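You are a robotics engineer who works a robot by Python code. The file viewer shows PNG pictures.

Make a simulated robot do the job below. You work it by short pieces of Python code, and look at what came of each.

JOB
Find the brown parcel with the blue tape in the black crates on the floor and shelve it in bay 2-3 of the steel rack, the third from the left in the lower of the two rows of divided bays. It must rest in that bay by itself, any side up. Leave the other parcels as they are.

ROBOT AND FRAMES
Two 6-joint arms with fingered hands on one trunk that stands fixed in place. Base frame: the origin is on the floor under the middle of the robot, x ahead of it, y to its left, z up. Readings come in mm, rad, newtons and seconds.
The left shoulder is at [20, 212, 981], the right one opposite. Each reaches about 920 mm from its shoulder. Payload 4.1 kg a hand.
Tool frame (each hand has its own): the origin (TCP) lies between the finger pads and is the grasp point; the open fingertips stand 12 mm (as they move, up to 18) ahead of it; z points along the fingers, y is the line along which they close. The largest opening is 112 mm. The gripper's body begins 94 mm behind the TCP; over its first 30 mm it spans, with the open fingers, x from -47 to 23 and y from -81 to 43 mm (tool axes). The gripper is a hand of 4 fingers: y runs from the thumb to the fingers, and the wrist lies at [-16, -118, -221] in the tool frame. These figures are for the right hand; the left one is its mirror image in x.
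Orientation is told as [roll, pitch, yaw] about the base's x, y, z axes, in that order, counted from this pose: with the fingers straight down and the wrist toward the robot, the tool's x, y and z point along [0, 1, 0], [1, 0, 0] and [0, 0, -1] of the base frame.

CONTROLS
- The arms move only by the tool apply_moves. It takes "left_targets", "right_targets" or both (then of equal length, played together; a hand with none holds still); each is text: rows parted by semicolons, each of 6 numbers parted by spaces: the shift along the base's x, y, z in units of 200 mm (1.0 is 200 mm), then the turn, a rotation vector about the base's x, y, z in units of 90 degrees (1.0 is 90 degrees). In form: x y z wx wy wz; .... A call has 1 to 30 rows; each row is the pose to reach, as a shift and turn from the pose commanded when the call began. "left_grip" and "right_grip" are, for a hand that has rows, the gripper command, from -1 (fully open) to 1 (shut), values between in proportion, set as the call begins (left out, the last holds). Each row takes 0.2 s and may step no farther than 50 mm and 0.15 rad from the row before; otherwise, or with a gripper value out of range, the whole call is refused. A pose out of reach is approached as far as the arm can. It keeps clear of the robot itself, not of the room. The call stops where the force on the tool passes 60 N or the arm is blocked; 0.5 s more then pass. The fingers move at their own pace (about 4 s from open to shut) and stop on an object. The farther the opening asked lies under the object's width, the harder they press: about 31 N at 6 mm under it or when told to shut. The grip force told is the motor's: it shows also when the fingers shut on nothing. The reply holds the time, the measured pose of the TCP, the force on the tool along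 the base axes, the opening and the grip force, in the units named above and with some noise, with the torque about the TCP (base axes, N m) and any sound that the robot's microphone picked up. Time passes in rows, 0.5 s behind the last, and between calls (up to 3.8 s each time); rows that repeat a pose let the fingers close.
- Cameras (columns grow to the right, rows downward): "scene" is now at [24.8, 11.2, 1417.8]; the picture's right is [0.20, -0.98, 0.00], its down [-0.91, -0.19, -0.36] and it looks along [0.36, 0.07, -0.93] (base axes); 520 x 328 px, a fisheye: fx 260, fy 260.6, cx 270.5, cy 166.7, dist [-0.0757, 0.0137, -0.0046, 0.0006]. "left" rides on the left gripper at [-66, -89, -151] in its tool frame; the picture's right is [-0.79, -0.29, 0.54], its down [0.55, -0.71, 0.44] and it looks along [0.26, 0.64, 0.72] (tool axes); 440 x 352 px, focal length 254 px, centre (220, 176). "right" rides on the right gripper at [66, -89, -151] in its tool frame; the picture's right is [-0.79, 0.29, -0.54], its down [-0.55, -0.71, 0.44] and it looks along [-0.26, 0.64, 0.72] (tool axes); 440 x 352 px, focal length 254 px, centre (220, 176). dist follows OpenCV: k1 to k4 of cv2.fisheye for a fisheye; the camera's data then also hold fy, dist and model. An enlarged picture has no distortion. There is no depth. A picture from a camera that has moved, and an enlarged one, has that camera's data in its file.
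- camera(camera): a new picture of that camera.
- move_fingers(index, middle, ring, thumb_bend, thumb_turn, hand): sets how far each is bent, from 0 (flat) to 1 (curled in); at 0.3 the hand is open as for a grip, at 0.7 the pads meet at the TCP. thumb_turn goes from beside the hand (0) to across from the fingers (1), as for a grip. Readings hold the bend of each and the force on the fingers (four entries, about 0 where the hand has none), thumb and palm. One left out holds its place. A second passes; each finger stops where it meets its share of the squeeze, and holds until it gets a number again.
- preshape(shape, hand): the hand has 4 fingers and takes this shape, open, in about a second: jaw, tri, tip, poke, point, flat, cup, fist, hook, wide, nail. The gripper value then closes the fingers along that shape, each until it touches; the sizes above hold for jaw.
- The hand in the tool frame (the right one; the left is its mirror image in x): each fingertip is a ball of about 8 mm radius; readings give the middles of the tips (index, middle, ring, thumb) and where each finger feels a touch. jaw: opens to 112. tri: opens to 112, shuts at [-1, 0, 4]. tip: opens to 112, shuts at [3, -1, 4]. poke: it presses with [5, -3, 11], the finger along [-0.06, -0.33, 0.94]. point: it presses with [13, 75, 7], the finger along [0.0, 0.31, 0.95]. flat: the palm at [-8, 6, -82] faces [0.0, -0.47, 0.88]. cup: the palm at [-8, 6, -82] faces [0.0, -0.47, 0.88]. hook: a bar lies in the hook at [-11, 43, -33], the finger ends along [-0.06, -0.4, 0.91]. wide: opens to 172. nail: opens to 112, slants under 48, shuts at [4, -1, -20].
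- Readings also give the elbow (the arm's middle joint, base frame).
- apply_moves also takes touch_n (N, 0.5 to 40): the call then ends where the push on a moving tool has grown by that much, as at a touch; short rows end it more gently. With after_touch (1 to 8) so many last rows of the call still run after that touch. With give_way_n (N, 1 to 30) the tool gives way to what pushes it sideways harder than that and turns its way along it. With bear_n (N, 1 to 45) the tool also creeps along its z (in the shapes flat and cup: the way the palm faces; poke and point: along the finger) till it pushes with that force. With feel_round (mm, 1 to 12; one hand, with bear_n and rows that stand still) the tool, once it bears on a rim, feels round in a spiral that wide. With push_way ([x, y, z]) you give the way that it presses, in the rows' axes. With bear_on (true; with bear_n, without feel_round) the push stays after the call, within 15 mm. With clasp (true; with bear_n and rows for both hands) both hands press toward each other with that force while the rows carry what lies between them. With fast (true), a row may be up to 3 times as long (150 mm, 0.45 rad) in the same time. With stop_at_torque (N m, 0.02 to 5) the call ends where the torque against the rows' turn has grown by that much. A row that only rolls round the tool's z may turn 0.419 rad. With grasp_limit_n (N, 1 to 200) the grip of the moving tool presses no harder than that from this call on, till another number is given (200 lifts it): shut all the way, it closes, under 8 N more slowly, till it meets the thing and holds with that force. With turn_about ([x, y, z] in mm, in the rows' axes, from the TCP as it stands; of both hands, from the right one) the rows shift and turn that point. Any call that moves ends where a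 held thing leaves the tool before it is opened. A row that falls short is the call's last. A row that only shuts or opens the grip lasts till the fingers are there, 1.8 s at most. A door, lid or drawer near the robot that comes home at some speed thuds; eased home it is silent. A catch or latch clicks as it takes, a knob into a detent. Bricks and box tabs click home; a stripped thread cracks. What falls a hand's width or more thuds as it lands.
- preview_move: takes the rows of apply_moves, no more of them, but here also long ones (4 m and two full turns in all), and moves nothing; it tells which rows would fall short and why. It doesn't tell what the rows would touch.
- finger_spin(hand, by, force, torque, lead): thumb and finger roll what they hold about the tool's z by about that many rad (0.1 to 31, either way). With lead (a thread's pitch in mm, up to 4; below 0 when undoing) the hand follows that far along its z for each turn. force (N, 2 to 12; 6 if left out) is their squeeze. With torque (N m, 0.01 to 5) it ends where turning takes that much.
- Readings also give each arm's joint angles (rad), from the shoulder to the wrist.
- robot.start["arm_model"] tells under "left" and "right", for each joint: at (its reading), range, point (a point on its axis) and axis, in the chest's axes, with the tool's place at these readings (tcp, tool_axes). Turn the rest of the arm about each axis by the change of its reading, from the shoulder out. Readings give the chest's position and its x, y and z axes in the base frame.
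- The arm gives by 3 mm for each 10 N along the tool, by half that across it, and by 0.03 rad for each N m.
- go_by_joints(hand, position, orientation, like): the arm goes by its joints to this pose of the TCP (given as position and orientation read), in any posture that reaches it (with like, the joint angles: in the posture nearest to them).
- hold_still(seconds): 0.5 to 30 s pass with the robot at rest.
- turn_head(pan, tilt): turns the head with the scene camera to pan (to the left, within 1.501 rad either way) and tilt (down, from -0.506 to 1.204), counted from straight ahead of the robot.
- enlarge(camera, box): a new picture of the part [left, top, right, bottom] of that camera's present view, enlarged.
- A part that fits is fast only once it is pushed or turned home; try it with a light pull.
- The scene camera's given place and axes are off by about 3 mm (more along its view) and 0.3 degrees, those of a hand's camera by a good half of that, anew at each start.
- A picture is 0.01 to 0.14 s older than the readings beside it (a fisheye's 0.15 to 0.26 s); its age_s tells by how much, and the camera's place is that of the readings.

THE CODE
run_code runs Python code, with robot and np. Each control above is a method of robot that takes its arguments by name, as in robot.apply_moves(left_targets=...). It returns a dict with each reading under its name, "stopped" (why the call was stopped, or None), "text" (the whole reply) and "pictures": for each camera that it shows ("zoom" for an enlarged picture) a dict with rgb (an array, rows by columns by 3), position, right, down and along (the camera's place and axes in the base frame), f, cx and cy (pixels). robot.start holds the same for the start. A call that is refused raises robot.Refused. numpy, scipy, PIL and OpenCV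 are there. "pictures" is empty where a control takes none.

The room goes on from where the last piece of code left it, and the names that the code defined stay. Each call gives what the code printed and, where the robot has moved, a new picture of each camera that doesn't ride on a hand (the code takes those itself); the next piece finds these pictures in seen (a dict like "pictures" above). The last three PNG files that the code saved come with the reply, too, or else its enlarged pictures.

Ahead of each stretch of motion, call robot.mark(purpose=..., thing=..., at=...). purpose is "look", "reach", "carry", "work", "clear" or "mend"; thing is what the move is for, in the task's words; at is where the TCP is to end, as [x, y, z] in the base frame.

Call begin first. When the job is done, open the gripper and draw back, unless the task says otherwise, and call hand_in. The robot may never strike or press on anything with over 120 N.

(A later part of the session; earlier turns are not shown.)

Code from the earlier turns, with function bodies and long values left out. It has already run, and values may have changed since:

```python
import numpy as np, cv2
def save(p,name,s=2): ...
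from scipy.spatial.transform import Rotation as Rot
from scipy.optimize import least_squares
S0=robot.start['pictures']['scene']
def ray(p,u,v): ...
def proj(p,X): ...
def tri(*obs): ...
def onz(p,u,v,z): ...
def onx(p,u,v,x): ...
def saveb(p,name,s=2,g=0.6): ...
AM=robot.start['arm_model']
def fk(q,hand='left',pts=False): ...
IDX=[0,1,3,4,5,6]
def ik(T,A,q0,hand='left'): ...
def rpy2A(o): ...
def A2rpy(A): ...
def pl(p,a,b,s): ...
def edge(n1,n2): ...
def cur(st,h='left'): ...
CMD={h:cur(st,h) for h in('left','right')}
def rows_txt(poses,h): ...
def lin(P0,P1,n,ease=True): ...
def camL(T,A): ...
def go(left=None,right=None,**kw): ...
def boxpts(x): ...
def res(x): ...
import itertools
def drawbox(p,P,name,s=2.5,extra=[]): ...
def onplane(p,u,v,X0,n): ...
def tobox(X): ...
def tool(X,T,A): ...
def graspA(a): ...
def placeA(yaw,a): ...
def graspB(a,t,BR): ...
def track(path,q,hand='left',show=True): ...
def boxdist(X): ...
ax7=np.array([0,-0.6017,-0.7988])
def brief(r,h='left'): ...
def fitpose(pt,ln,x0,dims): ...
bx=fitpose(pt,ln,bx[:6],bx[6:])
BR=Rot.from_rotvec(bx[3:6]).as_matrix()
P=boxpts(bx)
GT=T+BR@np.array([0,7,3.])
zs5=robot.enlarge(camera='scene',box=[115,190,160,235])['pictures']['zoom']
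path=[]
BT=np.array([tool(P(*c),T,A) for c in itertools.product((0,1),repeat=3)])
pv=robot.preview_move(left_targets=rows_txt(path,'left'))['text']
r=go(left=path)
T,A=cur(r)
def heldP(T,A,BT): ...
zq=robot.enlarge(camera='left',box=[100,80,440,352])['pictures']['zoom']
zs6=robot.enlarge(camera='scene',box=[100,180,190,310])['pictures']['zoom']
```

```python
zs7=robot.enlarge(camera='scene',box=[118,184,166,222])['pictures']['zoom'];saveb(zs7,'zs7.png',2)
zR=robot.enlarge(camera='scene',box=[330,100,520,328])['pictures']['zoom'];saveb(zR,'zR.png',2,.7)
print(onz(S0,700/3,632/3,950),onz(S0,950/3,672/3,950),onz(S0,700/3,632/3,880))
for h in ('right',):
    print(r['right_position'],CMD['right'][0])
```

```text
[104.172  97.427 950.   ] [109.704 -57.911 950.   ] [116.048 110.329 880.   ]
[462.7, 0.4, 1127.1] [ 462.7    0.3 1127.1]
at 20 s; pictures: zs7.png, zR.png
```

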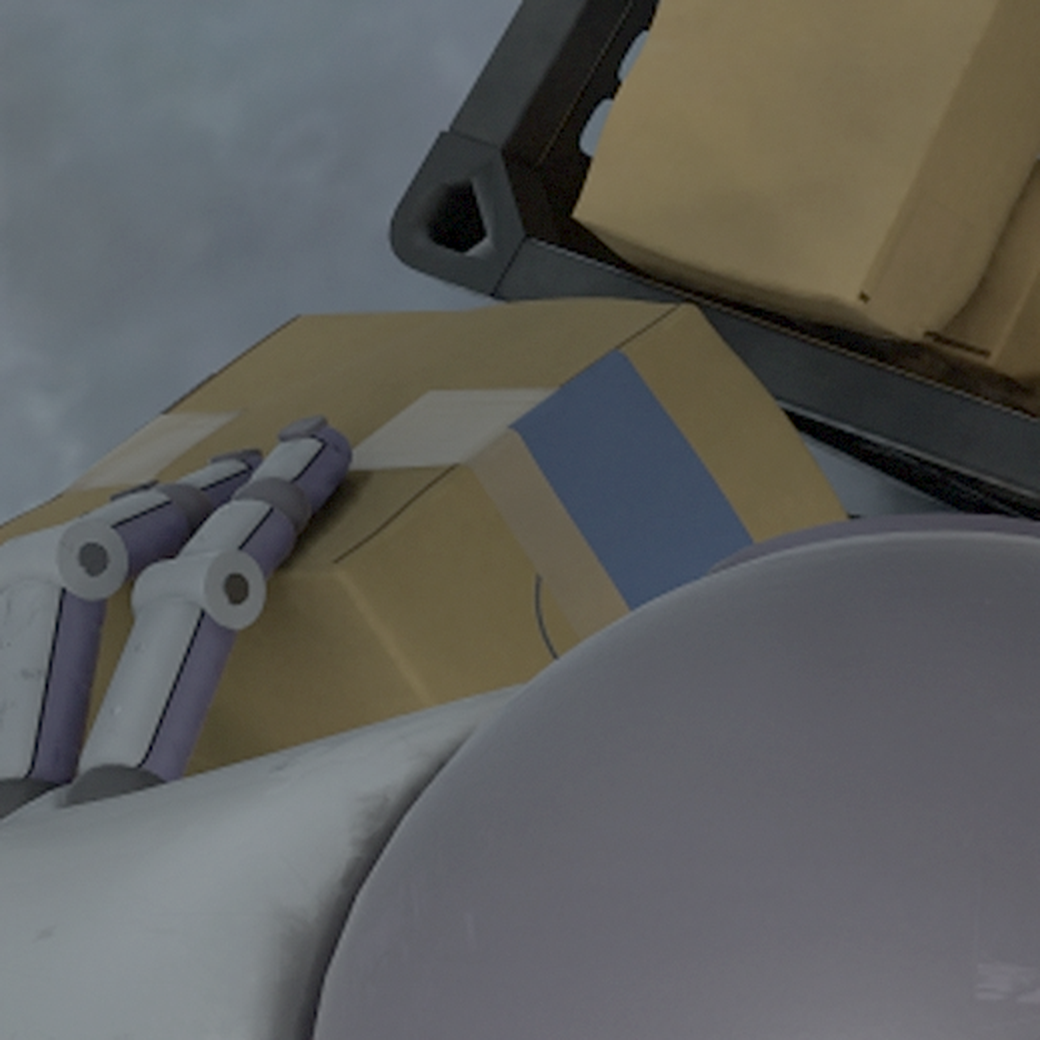

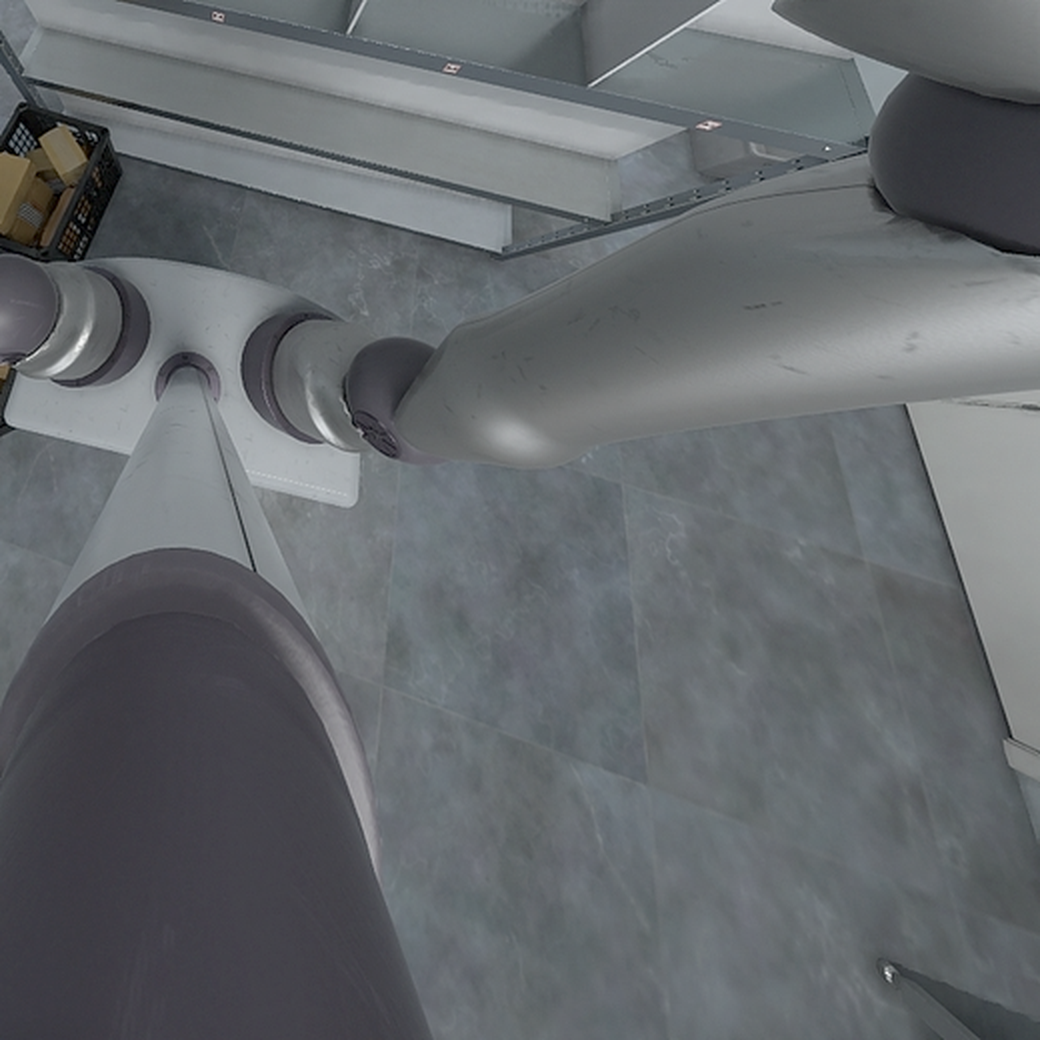

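```python
T,A=cur(r);Ph=heldP(T,A,BT);o=Ph(0,0,0);Rg=np.c_[Ph(1,0,0)-o,Ph(0,1,0)-o,Ph(0,0,1)-o]/bx[6:]
pt=[(zq,2.5,(1,0,0),(402,167),2),(zq,2.5,(1,0,1),(578,577),1),(zq,2.5,(0,0,1),(855,606),1),(zs7,2,(0,1,0),(299,315),1),(zs7,2,(1,0,0),(334,566),1),(zs7,2,(0,0,0),(690,294),.7),(zs6,2,(1,1,0),(411,173),1)]
ln=[(zq,2.5,(1,0,0),(1,1,0),(249,343),2),(zq,2.5,(1,1,0),(1,1,1),(93,622),2),(zq,2.5,(1,1,0),(1,1,1),(105,800),2),(zq,2.5,(1,0,1),(1,1,1),(468,658),2),(zq,2.5,(1,0,1),(1,1,1),(325,757),2),(zq,2.5,(0,0,1),(0,1,1),(570,762),1),(zq,2.5,(0,0,1),(0,1,1),(760,665),1),(zq,2.5,(1,0,0),(0,0,0),(515,221),1),(zq,2.5,(0,1,1),(1,1,1),(350,853),1),(zs7,2,(0,0,0),(0,1,0),(490,306),1),(zs7,2,(0,0,0),(0,0,1),(845,517),1),(zs7,2,(1,0,0),(1,0,1),(425,700),1)]
hb=fitpose(pt,ln,np.r_[o,Rot.from_matrix(Rg).as_rotvec()],bx[6:]);Ph=boxpts(hb)
BT=np.array([tool(Ph(*c),T,A) for c in itertools.product((0,1),repeat=3)]);RB=A.T@Rot.from_rotvec(hb[3:6]).as_matrix();CT=BT.mean(0)
print(RB,CT,BT,sep='\n');print('touch in box',[((np.array(t)-BT[0])@RB).round(1) for t in r['left_touch']])
drawbox(zq,Ph,'fit.png')
# rack frame: u into the rack, v along it to the left, origin at the front edge by the left divider of bay 2-3
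RU=np.array([np.cos(np.radians(-4.45)),np.sin(np.radians(-4.45)),0]);RV=np.array([-RU[1],RU[0],0]);RO=np.array([593,-170,0.])
def rack(X): X=np.atleast_2d(X)-RO;return np.c_[X@RU,X@RV,X[:,2]]
def placePose(u,v,zb,yaw):
    e1=-np.array([np.cos(yaw),np.sin(yaw),0]);e2=np.array([0,0,-1.]);A=np.c_[e1,e2,np.cross(e1,e2)]@RB.T
    C=RO+u*RU+v*RV+[0,0,zb+bx[7]/2];return C-A@CT,A
for v in(-140,-160,-180):
  for yaw in(-42,-50,-58):
    Tp,Ap=placePose(92,v,845,np.radians(yaw));q,e=ik(Tp,Ap,[-.7,1.3,0,1.3,-2.3,.85,-2.5]);J=fk(q,'left',True)[2]
    print(v,yaw,Tp.round(),q.round(2),round(e,1),rack(J[3:]).round().tolist())
```

```text
res [ 0.5 -0.8  1.   1.  -0.3  1.4  1.6 -0.5  2.3 -2.4 -2.1 -1.8 -2.1 -0.8 -0.7 -0.6  1.1  0.5  0.6  0.1  0.1  0.7  2.  -0.1  0.2 -1.4  0.3  0.  -0.8 -1.1 -0.6
 -2.9 -2.2]
[[ 0.28   0.96   0.027]
 [ 0.001  0.028 -1.   ]
 [-0.96   0.28   0.007]]
[19.374 -0.369 38.125]
[[-69.287  45.133  67.964]
 [-66.686 -50.189  68.671]
 [ 75.533  49.397 110.173]
 [ 78.134 -45.924 110.881]
 [-39.386  45.187 -34.63 ]
 [-36.785 -50.134 -33.923]
 [105.434  49.451   7.579]
 [108.034 -45.87    8.287]]
touch in box [array([108.1,  27.7,  -3.3]), array([83. , 59.9, -2.7]), array([94.1, 79.7, -3.9]), array([107.9,  34.4,  97.6])]
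-140 -42 [ 651. -295.  950.] [-0.76  1.29  0.    1.35 -2.19  0.99 -2.5 ] 0.0 [[-321.0, 141.0, 1132.0], [-261.0, 76.0, 1092.0], [-175.0, -80.0, 999.0], [-107.0, -80.0, 982.0]]
-140 -50 [ 655. -292.  950.] [-0.69  1.23  0.    1.42 -2.41  0.88 -2.41] 0.0 [[-307.0, 171.0, 1142.0], [-245.0, 111.0, 1100.0], [-164.0, -44.0, 999.0], [-97.0, -53.0, 982.0]]
-140 -58 [ 658. -290.  950.] [-0.61  1.2   0.    1.43 -2.64  0.76 -2.32] 0.0 [[-294.0, 200.0, 1145.0], [-228.0, 144.0, 1103.0], [-149.0, -9.0, 999.0], [-83.0, -27.0, 982.0]]
-160 -42 [ 650. -315.  950.] [-0.79  1.33  0.    1.26 -2.13  0.98 -2.55] 0.0 [[-325.0, 126.0, 1119.0], [-265.0, 58.0, 1084.0], [-175.0, -100.0, 999.0], [-107.0, -100.0, 982.0]]
-160 -50 [ 653. -312.  950.] [-0.72  1.27  0.    1.35 -2.35  0.87 -2.46] 0.0 [[-311.0, 156.0, 1132.0], [-248.0, 93.0, 1093.0], [-164.0, -64.0, 999.0], [-97.0, -73.0, 982.0]]
-160 -58 [ 657. -310.  950.] [-0.64  1.24  0.    1.37 -2.58  0.74 -2.36] 0.0 [[-297.0, 184.0, 1136.0], [-231.0, 126.0, 1097.0], [-149.0, -29.0, 999.0], [-83.0, -47.0, 982.0]]
-180 -42 [ 648. -335.  950.] [-0.82  1.39  0.    1.16 -2.07  0.97 -2.61] 0.0 [[-330.0, 110.0, 1104.0], [-270.0, 41.0, 1074.0], [-175.0, -120.0, 999.0], [-107.0, -120.0, 982.0]]
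-180 -50 [ 652. -332.  950.] [-0.75  1.32  0.    1.27 -2.29  0.85 -2.51] 0.0 [[-315.0, 140.0, 1120.0], [-252.0, 75.0, 1085.0], [-164.0, -84.0, 999.0], [-97.0, -93.0, 982.0]]
-180 -58 [ 655. -330.  950.] [-0.67  1.28  0.    1.3  -2.52  0.73 -2.41] 0.0 [[-300.0, 169.0, 1126.0], [-234.0, 109.0, 1090.0], [-149.0, -49.0, 999.0], [-83.0, -67.0, 982.0]]
at 20 s; pictures: fit.png
```

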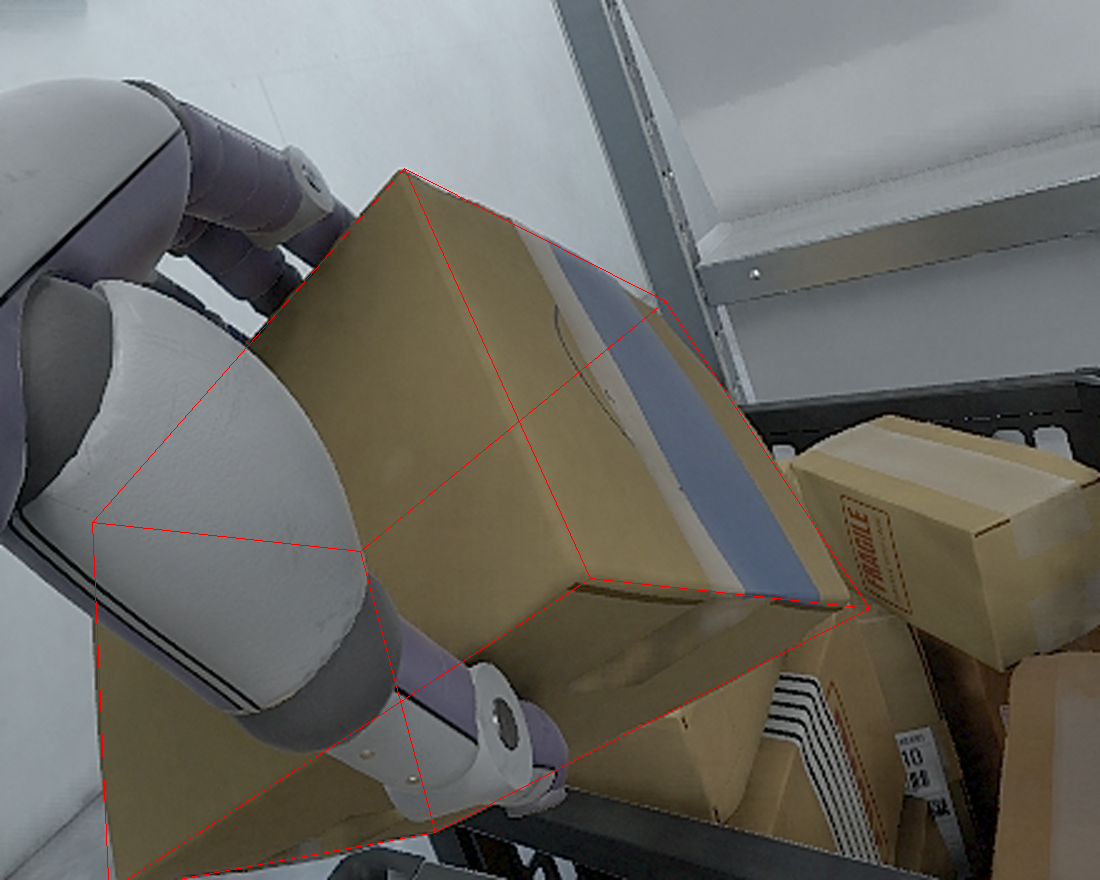

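```python
from scipy.interpolate import BSpline, CubicSpline
from scipy.special import comb
CMD['left']=cur(r);CMD['right']=cur(r,'right')
qs,_=ik(*CMD['left'],r['left_joint angles'])
PRE=placePose(-95,-105,888,np.radians(-52))
qe,e=ik(*PRE,[-.7,1.1,0,1.9,-2.5,1.1,-2.2]);print(PRE[0],qe,e,fk(qe,'left',True)[2].round())
HP=np.vstack([BT,[[10,80,-35],[34,80,-35],[-12,70,0],[0,-70,0],[-90,-89,-151],[50,45,-80]]])
rg=np.array(AM['left']['range'])
def bez(C,s):
    n=len(C)-1;s=np.atleast_1d(s)[:,None];return sum(comb(n,i)*s**i*(1-s)**(n-i)*C[i] for i in range(n+1))
NC=4;ss=np.linspace(0,1,25)
def mk(x):
    C=np.zeros((NC+2,7));C[0]=qs;C[-1]=qe;C[1:-1][:,IDX]=x.reshape(NC,6);return C
def bodyd(X):
    dx=np.maximum(np.abs(X[:,0])-125,0);dy=np.maximum(np.abs(X[:,1])-270,0);return np.hypot(dx,dy)
def cost(x):
    Qq=bez(mk(x),ss);o=[];Ts=[];As=[]
    for q in Qq:
        T,A,J=fk(q,'left',True);X=T+HP@A.T;Ts.append(T);As.append(A)
        lim=-55 if T[1]>-120 else -55+30*min(1,(-120-T[1])/110)
        o+=[max(0,rack(X)[:,0].max()-lim)*.05,max(0,rack(J[3:])[:,0].max()+130)*.05,max(0,85-bodyd(X).min())*.05,max(0,115-bodyd(J[5:]).min())*.03,max(0,400-X[:,2].min())*.05,max(0,.6-q[5])*5,max(0,q[3]-2.25)*5,max(0,-2.85-q[6])*5,max(0,abs(q[4])-2.7)*5,max(0,A[2,2]+.27)*5]
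    Ts=np.array(Ts);dR=np.array([Rot.from_matrix(As[i+1]@As[i].T).as_rotvec() for i in range(len(As)-1)])
    return np.r_[o,(np.diff(Qq,axis=0)*.8).ravel(),np.diff(Ts,axis=0).ravel()/100,dR.ravel()*3,np.diff(Ts,2,axis=0).ravel()/40]
x0=np.array([qs+(qe-qs)*(i+1)/(NC+1) for i in range(NC)])[:,IDX];x0[:,2]+=.3;x0[:,5]+=1
sol=least_squares(cost,x0.ravel(),max_nfev=40);C=mk(sol.x);print(sol.cost)
for q in bez(C,np.linspace(0,1,17)):
    T,A,J=fk(q,'left',True);X=T+HP@A.T;g=-A[2];tq=np.cross(CT-[-4,0,-24],4.6*g)
    print(T.round(),A2rpy(A).round(2),q[IDX].round(2),'u',rack(X)[:,0].max().round(),'body',bodyd(X).min().round(),'zmin',X[:,2].min().round(),'elb',J[3].round(),'wr',J[5].round(),'tq',tq.round())
```

```text
[ 471.872 -242.015  992.699] [-0.893  0.881  0.     2.16  -2.372  1.186 -2.151] 3.512286731637646e-13 [[  19.  155.  828.]
 [  19.  211.  980.]
 [  73.  172. 1070.]
 [ 214.   55. 1259.]
 [ 242.   -7. 1190.]
 [ 246. -143. 1042.]
 [ 312. -160. 1025.]]
9.827891487822669
[ 68. 565. 529.] [-0.37 -0.75  0.64] [ 1.99  1.44  1.33  1.52  1.58 -2.83] u -477.0 body 162.0 zmin 402.0 elb [-133.  535.  874.] wr [-168.  508.  595.] tq [194.   2. -73.]
[112. 533. 568.] [-0.29 -0.73  0.21] [ 1.84  1.29  1.4   1.28  1.52 -2.83] u -429.0 body 180.0 zmin 442.0 elb [-80. 567. 924.] wr [-125.  564.  645.] tq [189. -15. -71.]
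[155. 499. 608.] [-0.2  -0.66 -0.22] [ 1.66  1.11  1.52  1.09  1.41 -2.85] u -368.0 body 153.0 zmin 481.0 elb [-12. 583. 984.] wr [-51. 605. 705.] tq [173. -39. -65.]
[197. 459. 647.] [-0.1  -0.56 -0.63] [ 1.43  0.94  1.66  0.92  1.28 -2.86] u -321.0 body 122.0 zmin 522.0 elb [  64.  576. 1048.] wr [ 44. 618. 768.] tq [151. -67. -57.]
[237. 414. 684.] [ 0.   -0.45 -1.03] [ 1.17  0.79  1.8   0.79  1.14 -2.86] u -284.0 body 102.0 zmin 564.0 elb [ 132.  542. 1111.] wr [146. 596. 832.] tq [123. -98. -47.]
[273. 365. 718.] [ 0.1  -0.32 -1.41] [ 0.88  0.66  1.93  0.65  1.01 -2.83] u -247.0 body 99.0 zmin 606.0 elb [ 183.  490. 1166.] wr [238. 544. 892.] tq [  88. -128.  -34.]
[303. 314. 749.] [ 0.18 -0.17 -1.77] [ 0.57  0.57  2.02  0.52  0.89 -2.78] u -214.0 body 112.0 zmin 647.0 elb [ 213.  429. 1213.] wr [310. 468. 947.] tq [  46. -154.  -18.]
[330. 260. 777.] [ 0.23  0.   -2.1 ] [ 0.26  0.51  2.1   0.37  0.8  -2.7 ] u -180.0 body 137.0 zmin 687.0 elb [ 224.  368. 1250.] wr [359. 379. 997.] tq [  -3. -170.    0.]
[353. 205. 803.] [ 0.25  0.19 -2.42] [-0.04  0.48  2.15  0.19  0.73 -2.61] u -152.0 body 160.0 zmin 708.0 elb [ 222.  311. 1278.] wr [ 383.  284. 1040.] tq [ -55. -172.   20.]
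[372. 147. 829.] [ 0.22  0.38 -2.74] [-0.32  0.47  2.19 -0.02  0.68 -2.49] u -131.0 body 167.0 zmin 727.0 elb [ 211.  260. 1297.] wr [ 386.  189. 1077.] tq [-107. -156.   39.]
[388.  88. 855.] [ 0.13  0.56 -3.09] [-0.56  0.49  2.21 -0.27  0.66 -2.37] u -121.0 body 176.0 zmin 744.0 elb [ 195.  214. 1310.] wr [ 369.  100. 1105.] tq [-154. -121.   57.]
[402.  30. 880.] [-0.06  0.72  2.77] [-0.75  0.53  2.23 -0.55  0.66 -2.24] u -109.0 body 178.0 zmin 761.0 elb [ 178.  175. 1316.] wr [ 339.   21. 1123.] tq [-190.  -67.   71.]
[415. -29. 905.] [-0.37  0.8   2.27] [-0.9   0.57  2.24 -0.88  0.69 -2.14] u -82.0 body 185.0 zmin 779.0 elb [ 164.  141. 1317.] wr [ 302.  -42. 1130.] tq [-206.    2.   78.]
[427. -86. 929.] [-0.72  0.76  1.73] [-0.98  0.63  2.25 -1.23  0.75 -2.06] u -70.0 body 205.0 zmin 799.0 elb [ 158.  113. 1313.] wr [ 267.  -89. 1123.] tq [-198.   78.   75.]
[ 440. -142.  951.] [-1.    0.6   1.26] [-1.    0.7   2.25 -1.61  0.85 -2.03] u -51.0 body 236.0 zmin 822.0 elb [ 164.   89. 1303.] wr [ 242. -119. 1105.] tq [-162.  150.   62.]
[ 454. -196.  971.] [-1.17  0.35  0.91] [-0.97  0.78  2.23 -2.    0.99 -2.05] u -32.0 body 225.0 zmin 849.0 elb [ 182.   70. 1286.] wr [ 234. -135. 1078.] tq [-98. 208.  38.]
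[ 472. -242.  993.] [-1.29  0.03  0.66] [-0.89  0.88  2.16 -2.37  1.19 -2.15] u -24.0 body 206.0 zmin 888.0 elb [ 214.   55. 1259.] wr [ 246. -143. 1042.] tq [ -9. 244.   5.]
at 20 s; pictures: none, as the robot has not moved
```

```python
for v in(-130,-150,-170):
  for yaw in(-44,-52,-60):
    Tp,Ap=placePose(92,v,845,np.radians(yaw));q,e=ik(Tp,Ap,[-.8,1.3,0,.9,1.26,-.7,.1]);J=fk(q,'left',True)[2]
    print(v,yaw,Tp.round(),q.round(2),round(e,1),rack(J[3:]).round().tolist())
PRE=placePose(-95,-100,888,np.radians(-54))
qe,e=ik(*PRE,[-.9,.9,0,1.8,1.,-1.,.6]);print(PRE[0],qe,e)
def jdet(q):
    T,A=fk(q);Jm=[]
    for i in IDX:
        d=q.copy();d[i]+=1e-4;t,a=fk(d);Jm.append(np.r_[(t-T)/300,Rot.from_matrix(a@A.T).as_rotvec()]/1e-4)
    return np.linalg.det(Jm)
def cost(x):
    Qq=bez(mk(x),ss);o=[];Ts=[];As=[]
    for q in Qq:
        T,A,J=fk(q,'left',True);X=T+HP@A.T;Ts.append(T);As.append(A)
        lim=-60 if T[1]>-120 else -60+36*min(1,(-120-T[1])/110)
        o+=[max(0,rack(X)[:,0].max()-lim)*.05,max(0,rack(J[3:])[:,0].max()+130)*.05,max(0,85-bodyd(X).min())*.05,max(0,125-bodyd(J[5:]).min())*.03,max(0,400-X[:,2].min())*.05,max(0,q[3]-2.25)*5,max(0,-2.85-q[6])*5,max(0,abs(q[4])-2.7)*5,max(0,A[2,2]+.27)*5]
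    Ts=np.array(Ts);dR=np.array([Rot.from_matrix(As[i+1]@As[i].T).as_rotvec() for i in range(len(As)-1)])
    return np.r_[o,(np.diff(Qq,axis=0)*.8).ravel(),np.diff(Ts,axis=0).ravel()/100,dR.ravel()*3,np.diff(Ts,2,axis=0).ravel()/40]
x0=np.array([qs+(qe-qs)*(i+1)/(NC+1) for i in range(NC)])[:,IDX];x0[:,2]+=.3
sol=least_squares(cost,x0.ravel(),max_nfev=40);C=mk(sol.x);print(sol.cost)
def report(Qq):
  for q in Qq:
    T,A,J=fk(q,'left',True);X=T+HP@A.T;g=-A[2];tq=np.cross(CT-[-4,0,-24],4.6*g)
    print(T.round(),A2rpy(A).round(2),q[IDX].round(2),'det %.2f'%jdet(q),'u',rack(X)[:,0].max().round(),'body',bodyd(X).min().round(),'zmin',X[:,2].min().round(),'elb',J[3].round(),'wr',J[5].round(),'tq',tq.round())
report(bez(C,np.linspace(0,1,17)))
```

```text
-130 -44 [ 653. -284.  950.] [-0.83  1.29  0.    0.97  1.27 -0.83  0.19] 0.0 [[-337.0, 123.0, 1137.0], [-270.0, 53.0, 1133.0], [-173.0, -61.0, 999.0], [-105.0, -63.0, 982.0]]
-130 -52 [ 656. -281.  950.] [-0.79  1.24  0.    1.08  1.1  -0.7   0.31] 0.0 [[-331.0, 143.0, 1151.0], [-261.0, 76.0, 1141.0], [-161.0, -25.0, 999.0], [-94.0, -36.0, 982.0]]
-130 -60 [ 660. -279.  950.] [-0.75  1.2   0.    1.15  0.89 -0.57  0.45] 0.0 [[-323.0, 161.0, 1159.0], [-252.0, 96.0, 1144.0], [-144.0, 9.0, 999.0], [-79.0, -11.0, 982.0]]
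-150 -44 [ 651. -304.  950.] [-0.85  1.34  0.    0.87  1.33 -0.83  0.12] 0.0 [[-339.0, 111.0, 1123.0], [-272.0, 41.0, 1125.0], [-173.0, -81.0, 999.0], [-105.0, -83.0, 982.0]]
-150 -52 [ 655. -301.  950.] [-0.81  1.28  0.    0.99  1.17 -0.69  0.23] 0.0 [[-332.0, 131.0, 1140.0], [-263.0, 63.0, 1134.0], [-161.0, -45.0, 999.0], [-94.0, -56.0, 982.0]]
-150 -60 [ 659. -299.  950.] [-0.76  1.24  0.    1.07  0.97 -0.55  0.36] 0.0 [[-324.0, 149.0, 1148.0], [-253.0, 84.0, 1139.0], [-144.0, -11.0, 999.0], [-79.0, -31.0, 982.0]]
-170 -44 [ 650. -324.  950.] [-0.87  1.39  0.    0.75  1.4  -0.83  0.03] 0.0 [[-341.0, 98.0, 1107.0], [-274.0, 29.0, 1114.0], [-173.0, -101.0, 999.0], [-105.0, -103.0, 982.0]]
-170 -52 [ 653. -321.  950.] [-0.83  1.32  0.    0.89  1.25 -0.68  0.14] 0.0 [[-333.0, 119.0, 1126.0], [-264.0, 51.0, 1126.0], [-161.0, -65.0, 999.0], [-94.0, -76.0, 982.0]]
-170 -60 [ 657. -319.  950.] [-0.78  1.28  0.    0.97  1.07 -0.54  0.26] 0.0 [[-325.0, 138.0, 1136.0], [-254.0, 72.0, 1132.0], [-144.0, -31.0, 999.0], [-79.0, -51.0, 982.0]]
[ 473.154 -236.408  992.699] [-1.051  0.892  0.     1.83   1.036 -1.     0.687] 4.1291940731187956e-13
3.8059104579515157
[ 68. 565. 529.] [-0.37 -0.75  0.64] [ 1.99  1.44  1.33  1.52  1.58 -2.83] det -1.93 u -477.0 body 162.0 zmin 402.0 elb [-133.  535.  874.] wr [-168.  508.  595.] tq [194.   2. -73.]
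[111. 538. 567.] [-0.43 -0.61  0.6 ] [ 1.91  1.26  1.61  1.51  1.43 -2.85] det -1.84 u -435.0 body 155.0 zmin 431.0 elb [-102.  562.  935.] wr [-122.  509.  659.] tq [162.  17. -61.]
[152. 510. 605.] [-0.48 -0.47  0.54] [ 1.8   1.09  1.83  1.53  1.27 -2.82] det -1.60 u -395.0 body 149.0 zmin 465.0 elb [-61. 576. 995.] wr [-71. 511. 721.] tq [127.  32. -48.]
[193. 479. 643.] [-0.53 -0.33  0.48] [ 1.67  0.93  2.    1.56  1.12 -2.73] det -1.33 u -356.0 body 133.0 zmin 500.0 elb [ -12.  576. 1052.] wr [-16. 511. 778.] tq [ 90.  48. -34.]
[234. 445. 679.] [-0.58 -0.19  0.42] [ 1.5   0.78  2.12  1.58  0.97 -2.58] det -1.08 u -318.0 body 127.0 zmin 537.0 elb [  38.  562. 1106.] wr [ 42. 506. 830.] tq [ 53.  64. -20.]
[273. 407. 715.] [-0.62 -0.07  0.36] [ 1.31  0.64  2.19  1.59  0.83 -2.37] det -0.87 u -281.0 body 124.0 zmin 577.0 elb [  85.  534. 1156.] wr [102. 493. 878.] tq [19. 77. -7.]
[312. 363. 752.] [-0.65  0.04  0.31] [ 1.08  0.52  2.24  1.58  0.69 -2.12] det -0.69 u -244.0 body 134.0 zmin 617.0 elb [ 121.  495. 1201.] wr [160. 469. 923.] tq [-12.  87.   5.]
[346. 315. 789.] [-0.67  0.13  0.28] [ 0.83  0.42  2.26  1.55  0.55 -1.82] det -0.54 u -209.0 body 157.0 zmin 650.0 elb [ 144.  450. 1239.] wr [212. 433. 966.] tq [-38.  93.  15.]
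[376. 260. 825.] [-0.68  0.2   0.27] [ 0.56  0.34  2.26  1.49  0.4  -1.5 ] det -0.41 u -177.0 body 180.0 zmin 685.0 elb [ 153.  407. 1269.] wr [ 254.  385. 1006.] tq [-57.  95.  22.]
[398. 202. 859.] [-0.69  0.24  0.28] [ 0.29  0.29  2.26  1.42  0.25 -1.16] det -0.27 u -150.0 body 192.0 zmin 718.0 elb [ 154.  368. 1291.] wr [ 282.  328. 1043.] tq [-69.  96.  27.]
[415. 142. 890.] [-0.7   0.26  0.31] [ 0.02  0.27  2.25  1.34  0.1  -0.81] det -0.12 u -126.0 body 205.0 zmin 749.0 elb [ 153.  333. 1307.] wr [ 297.  267. 1073.] tq [-74.  99.  29.]
[426.  80. 916.] [-0.73  0.25  0.36] [-0.23  0.28  2.24  1.26 -0.07 -0.47] det 0.04 u -106.0 body 215.0 zmin 776.0 elb [ 154.  300. 1317.] wr [ 299.  203. 1095.] tq [-72. 107.  28.]
[434.  18. 939.] [-0.78  0.22  0.41] [-0.47  0.33  2.22  1.18 -0.24 -0.15] det 0.21 u -89.0 body 223.0 zmin 800.0 elb [ 158.  262. 1323.] wr [ 291.  139. 1107.] tq [-65. 122.  25.]
[440. -45. 957.] [-0.87  0.18  0.46] [-0.67  0.42  2.19  1.12 -0.42  0.13] det 0.42 u -73.0 body 232.0 zmin 822.0 elb [ 163.  215. 1325.] wr [ 278.   75. 1108.] tq [-53. 145.  21.]
[ 446. -109.  972.] [-0.98  0.13  0.5 ] [-0.84  0.54  2.13  1.07 -0.62  0.37] det 0.68 u -59.0 body 227.0 zmin 842.0 elb [ 168.  158. 1319.] wr [ 264.   11. 1097.] tq [-39. 175.  16.]
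[ 456. -173.  983.] [-1.11  0.08  0.55] [-0.97  0.7   2.02  1.04 -0.81  0.56] det 1.00 u -44.0 body 215.0 zmin 863.0 elb [ 171.   93. 1301.] wr [ 253.  -56. 1075.] tq [-23. 208.  10.]
[ 473. -236.  993.] [-1.29  0.03  0.63] [-1.05  0.89  1.83  1.04 -1.    0.69] det 1.40 u -24.0 body 209.0 zmin 888.0 elb [ 174.   26. 1266.] wr [ 251. -129. 1042.] tq [ -9. 244.   5.]
at 20 s; pictures: none, as the robot has not moved
```

```python
for s1 in(7/16,8/16,9/16):
    q1=bez(C,s1)[0];print('s1',s1);report([q1+(qe-q1)*s for s in np.linspace(0,1,9)])
RP=(np.array([250,-540,1110.]),rpy2A((0,0,-0.35)))
pr=lin(CMD['right'],RP,16);track(pr[1::2],r['right_joint angles'],'right')
```

```text
s1 0.4375
[346. 315. 789.] [-0.67  0.13  0.28] [ 0.83  0.42  2.26  1.55  0.55 -1.82] det -0.54 u -209.0 body 157.0 zmin 650.0 elb [ 144.  450. 1239.] wr [212. 433. 966.] tq [-38.  93.  15.]
[373. 270. 774.] [-0.65  0.29  0.28] [ 0.59  0.48  2.2   1.48  0.35 -1.51] det -0.41 u -182.0 body 170.0 zmin 632.0 elb [ 188.  425. 1236.] wr [269. 393. 967.] tq [-82.  84.  31.]
[405. 226. 766.] [-0.58  0.38  0.34] [ 0.36  0.54  2.15  1.42  0.16 -1.19] det -0.22 u -148.0 body 189.0 zmin 624.0 elb [ 227.  387. 1236.] wr [317. 339. 973.] tq [-106.   62.   40.]
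[441. 178. 767.] [-0.5   0.38  0.43] [ 0.12  0.6   2.1   1.35 -0.03 -0.88] det 0.00 u -104.0 body 220.0 zmin 625.0 elb [ 256.  337. 1240.] wr [354. 271. 983.] tq [-108.   41.   41.]
[480. 120. 780.] [-0.48  0.31  0.53] [-0.11  0.66  2.04  1.29 -0.23 -0.57] det 0.26 u -54.0 body 256.0 zmin 639.0 elb [ 273.  278. 1246.] wr [373. 193. 996.] tq [-89.  35.  34.]
[514.  48. 810.] [-0.55  0.2   0.6 ] [-0.35  0.71  1.99  1.23 -0.42 -0.25] det 0.55 u -5.0 body 292.0 zmin 669.0 elb [ 274.  213. 1253.] wr [ 374.  109. 1010.] tq [-58.  57.  22.]
[532. -39. 857.] [-0.72  0.1   0.65] [-0.58  0.77  1.94  1.16 -0.61  0.06] det 0.85 u 26.0 body 318.0 zmin 720.0 elb [ 258.  146. 1260.] wr [ 354.   24. 1023.] tq [-28. 106.  11.]
[ 521. -137.  920.] [-0.97  0.03  0.67] [-0.82  0.83  1.88  1.1  -0.81  0.37] det 1.14 u 24.0 body 285.0 zmin 794.0 elb [ 225.   82. 1265.] wr [ 313.  -57. 1035.] tq [-10. 175.   5.]
[ 473. -236.  993.] [-1.29  0.03  0.63] [-1.05  0.89  1.83  1.04 -1.    0.69] det 1.40 u -24.0 body 209.0 zmin 888.0 elb [ 174.   26. 1266.] wr [ 251. -129. 1042.] tq [ -9. 244.   5.]
s1 0.5
[376. 260. 825.] [-0.68  0.2   0.27] [ 0.56  0.34  2.26  1.49  0.4  -1.5 ] det -0.41 u -177.0 body 180.0 zmin 685.0 elb [ 153.  407. 1269.] wr [ 254.  385. 1006.] tq [-57.  95.  22.]
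[401. 224. 812.] [-0.64  0.3   0.31] [ 0.36  0.41  2.21  1.44  0.23 -1.22] det -0.27 u -149.0 body 190.0 zmin 670.0 elb [ 189.  383. 1265.] wr [ 297.  343. 1007.] tq [-86.  80.  33.]
[431. 184. 805.] [-0.58  0.34  0.38] [ 0.16  0.48  2.15  1.38  0.05 -0.95] det -0.10 u -114.0 body 213.0 zmin 663.0 elb [ 220.  349. 1263.] wr [ 332.  289. 1011.] tq [-97.  62.  37.]
[463. 138. 807.] [-0.54  0.32  0.47] [-0.04  0.55  2.1   1.32 -0.12 -0.68] det 0.12 u -74.0 body 242.0 zmin 665.0 elb [ 244.  304. 1264.] wr [ 356.  226. 1017.] tq [-91.  51.  34.]
[495.  82. 821.] [-0.55  0.25  0.55] [-0.24  0.62  2.04  1.26 -0.3  -0.41] det 0.36 u -31.0 body 273.0 zmin 679.0 elb [ 257.  252. 1266.] wr [ 367.  156. 1024.] tq [-72.  56.  27.]
[519.  15. 847.] [-0.64  0.16  0.61] [-0.45  0.69  1.99  1.21 -0.47 -0.13] det 0.62 u 6.0 body 301.0 zmin 707.0 elb [ 257.  195. 1268.] wr [ 363.   81. 1032.] tq [-47.  82.  18.]
[529. -64. 885.] [-0.79  0.08  0.65] [-0.65  0.75  1.94  1.15 -0.65  0.14] det 0.89 u 26.0 body 317.0 zmin 751.0 elb [ 244.  136. 1270.] wr [ 342.    7. 1038.] tq [-24. 128.  10.]
[ 516. -150.  936.] [-1.02  0.03  0.66] [-0.85  0.82  1.88  1.09 -0.83  0.41] det 1.16 u 19.0 body 275.0 zmin 812.0 elb [ 216.   78. 1269.] wr [ 304.  -65. 1042.] tq [-11. 187.   5.]
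[ 473. -236.  993.] [-1.29  0.03  0.63] [-1.05  0.89  1.83  1.04 -1.    0.69] det 1.40 u -24.0 body 209.0 zmin 888.0 elb [ 174.   26. 1266.] wr [ 251. -129. 1042.] tq [ -9. 244.   5.]
s1 0.5625
[398. 202. 859.] [-0.69  0.24  0.28] [ 0.29  0.29  2.26  1.42  0.25 -1.16] det -0.27 u -150.0 body 192.0 zmin 718.0 elb [ 154.  368. 1291.] wr [ 282.  328. 1043.] tq [-69.  96.  27.]
[424. 171. 849.] [-0.64  0.29  0.35] [ 0.12  0.37  2.2   1.37  0.1  -0.93] det -0.13 u -119.0 body 211.0 zmin 707.0 elb [ 185.  345. 1287.] wr [ 313.  286. 1043.] tq [-83.  82.  32.]
[452. 134. 845.] [-0.6   0.29  0.42] [-0.04  0.44  2.15  1.33 -0.06 -0.69] det 0.03 u -85.0 body 234.0 zmin 703.0 elb [ 210.  313. 1284.] wr [ 337.  236. 1044.] tq [-84.  71.  32.]
[479.  91. 848.] [-0.6   0.26  0.5 ] [-0.21  0.52  2.1   1.28 -0.22 -0.46] det 0.23 u -48.0 body 260.0 zmin 707.0 elb [ 229.  273. 1283.] wr [ 352.  179. 1046.] tq [-74.  69.  28.]
[504.  39. 861.] [-0.64  0.2   0.56] [-0.38  0.59  2.04  1.23 -0.37 -0.23] det 0.46 u -14.0 body 285.0 zmin 720.0 elb [ 240.  227. 1281.] wr [ 356.  117. 1049.] tq [-57.  82.  22.]
[520. -22. 882.] [-0.73  0.13  0.61] [-0.55  0.67  1.99  1.18 -0.53 -0.  ] det 0.70 u 11.0 body 306.0 zmin 744.0 elb [ 240.  177. 1280.] wr [ 348.   53. 1050.] tq [-38. 109.  15.]
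[523. -90. 913.] [-0.87  0.07  0.65] [-0.71  0.74  1.94  1.13 -0.69  0.23] det 0.94 u 22.0 body 302.0 zmin 781.0 elb [ 229.  125. 1277.] wr [ 328.  -12. 1050.] tq [-21. 150.   9.]
[ 509. -163.  950.] [-1.06  0.04  0.65] [-0.88  0.82  1.88  1.08 -0.84  0.46] det 1.18 u 12.0 body 264.0 zmin 829.0 elb [ 207.   74. 1273.] wr [ 295.  -73. 1048.] tq [-11. 197.   5.]
[ 473. -236.  993.] [-1.29  0.03  0.63] [-1.05  0.89  1.83  1.04 -1.    0.69] det 1.40 u -24.0 body 209.0 zmin 888.0 elb [ 174.   26. 1266.] wr [ 251. -129. 1042.] tq [ -9. 244.   5.]
[ 445.  -45. 1126.] [-0.77  0.2   0.    1.84 -0.72  0.86  0.81] 0.0 elb [  96. -265. 1342.] wr [ 334.  -91. 1347.]
[ 419. -109. 1124.] [-0.71  0.04  0.    1.97 -0.74  0.87  0.84] 0.0 elb [  59. -308. 1339.] wr [ 306. -147. 1345.]
[ 389. -186. 1121.] [-0.62 -0.13  0.    2.09 -0.75  0.9   0.82] 0.0 elb [  10. -347. 1329.] wr [ 272. -213. 1342.]
[ 356. -270. 1119.] [-0.46 -0.29  0.    2.14 -0.72  0.92  0.71] 0.0 elb [ -44. -369. 1314.] wr [ 238. -284. 1340.]
[ 324. -353. 1116.] [-0.22 -0.4   0.    2.13 -0.63  0.9   0.49] 0.0 elb [ -89. -358. 1307.] wr [ 204. -355. 1337.]
[ 293. -430. 1113.] [ 0.11 -0.43  0.    2.04 -0.45  0.85  0.17] 0.0 elb [-101. -322. 1317.] wr [ 174. -421. 1335.]
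[ 268. -495. 1111.] [ 0.42 -0.39  0.    1.91 -0.22  0.83 -0.16] 0.0 elb [ -78. -295. 1332.] wr [ 150. -476. 1333.]
[ 250. -540. 1110.] [ 0.64 -0.33  0.    1.79 -0.05  0.86 -0.39] 0.0 elb [ -50. -290. 1339.] wr [ 133. -515. 1331.]
at 20 s; pictures: none, as the robot has not moved
```

```python
s1,s2=8.3/16,12.6/16
qa,qb=bez(C,[s1,s2]);report([qa+(qb-qa)*s for s in np.linspace(0,1,7)])
def ease(n,k=.6):
    s=np.arange(1,n+1)/n;return (1-k)*s+k*(3*s*s-2*s**3)
n=16
pl1=[fk(q) for q in bez(C,s1*ease(n))]
RP=(np.array([320,-470,1127.]),rpy2A((0,0,-0.2)))
pr=lin(CMD['right'],RP,n)
print(max(np.linalg.norm(b[0]-a[0]) for a,b in zip([CMD['left']]+pl1,pl1)))
print(robot.preview_move(left_targets=rows_txt(pl1,'left'),right_targets=rows_txt(pr,'right'))['text'])
```

```text
[383. 243. 835.] [-0.68  0.21  0.27] [ 0.48  0.32  2.26  1.47  0.36 -1.4 ] det -0.36 u -169.0 body 182.0 zmin 695.0 elb [ 154.  394. 1276.] wr [ 264.  369. 1018.] tq [-61.  95.  24.]
[395. 204. 842.] [-0.67  0.28  0.28] [ 0.3   0.33  2.25  1.42  0.24 -1.16] det -0.26 u -154.0 body 186.0 zmin 700.0 elb [ 168.  371. 1283.] wr [ 286.  329. 1031.] tq [-79.  90.  30.]
[407. 164. 852.] [-0.66  0.31  0.31] [ 0.12  0.34  2.24  1.36  0.12 -0.92] det -0.15 u -138.0 body 195.0 zmin 710.0 elb [ 177.  345. 1291.] wr [ 302.  286. 1045.] tq [-87.  85.  33.]
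[420. 124. 867.] [-0.65  0.3   0.35] [-0.06  0.35  2.23  1.31  0.   -0.69] det -0.04 u -120.0 body 205.0 zmin 725.0 elb [ 181.  318. 1300.] wr [ 310.  241. 1061.] tq [-87.  84.  33.]
[431.  80. 888.] [-0.67  0.28  0.39] [-0.23  0.36  2.22  1.25 -0.11 -0.45] det 0.08 u -101.0 body 216.0 zmin 746.0 elb [ 180.  290. 1308.] wr [ 310.  194. 1077.] tq [-80.  90.  31.]
[438.  32. 915.] [-0.73  0.24  0.42] [-0.41  0.37  2.22  1.2  -0.23 -0.21] det 0.21 u -87.0 body 224.0 zmin 775.0 elb [ 173.  262. 1317.] wr [ 301.  147. 1093.] tq [-69. 108.  27.]
[438. -20. 950.] [-0.83  0.2   0.44] [-0.59  0.38  2.21  1.14 -0.35  0.02] det 0.33 u -79.0 body 228.0 zmin 813.0 elb [ 161.  235. 1325.] wr [ 284.  101. 1109.] tq [-58. 135.  23.]
44.35025472245359
every row is in reach
left fingertips at the last pose, as now bent (base frame): [[443.0, 247.0, 828.0], [432.0, 262.0, 815.0], [426.0, 280.0, 804.0], [329.0, 224.0, 846.0]]
right fingertips at the last pose, as now bent (base frame): [[385.0, -471.0, 1123.0], [382.0, -494.0, 1123.0], [377.0, -517.0, 1127.0], [258.0, -458.0, 1125.0]]
at 20 s; pictures: scene
```

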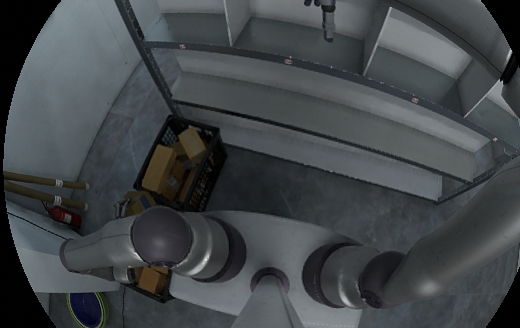

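```python
FIN=placePose(92,-150,845,np.radians(-52))
robot.mark(purpose='carry',thing='brown parcel with the blue tape',at=FIN[0].round().tolist())
r=go(left=pl1,right=pr);brief(r);print(r['right_position'],r['right_force'],qa)
zq1=robot.enlarge(camera='left',box=[100,80,440,352])['pictures']['zoom'];drawbox(zq1,heldP(*cur(r),BT),'zq.png')
R1=robot.camera(camera='right')['pictures']['right'];saveb(R1,'r1.png',2.5,.8)
zb1=robot.enlarge(camera='scene',box=[355,10,480,125])['pictures']['zoom']; saveb(zb1,'zb1.png',2,0.8)
```

```text
stopped None t 23.9
  left_position [384.4, 243.5, 837.0]
  left_orientation [-0.688, 0.202, 0.273]
  left_force [-0.1, -0.5, -3.9]
  left_ft_torque [0.06, -0.05, 0.0]
  left_gripper_width 95.3
  left_grip_force 31.1
  left_shape jaw
  left_bend [0.34, 0.36, 0.36, 0.37, 0.97]
  left_finger forces [31.8, 9.2, 5.5, 0.0, 45.2, 0.1]
  left_fingertips [[-11.2, 58.3, 4.6], [11.0, 54.3, 4.9], [33.5, 56.2, 0.4], [-1.7, -58.3, 3.4]]
  left_touch [[-12.7, 48.7, -28.0], [10.4, 50.5, 4.9], [34.0, 51.0, -0.4], [-3.2, -51.3, -24.8]]
  left_joint angles [0.496, 0.325, 0.0, 2.269, 1.525, 0.37, -1.459]
  left_elbow [152.5, 394.8, 1274.7]
  left joints allow a turn about the tool's z of [2.618, -0.175]
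[319.8, -470.3, 1128.3] [-0.4, -0.4, 0.5] [ 0.483  0.323  0.     2.26   1.473  0.358 -1.396]
at 24 s; pictures: scene, zq.png, r1.png, zb1.png
```

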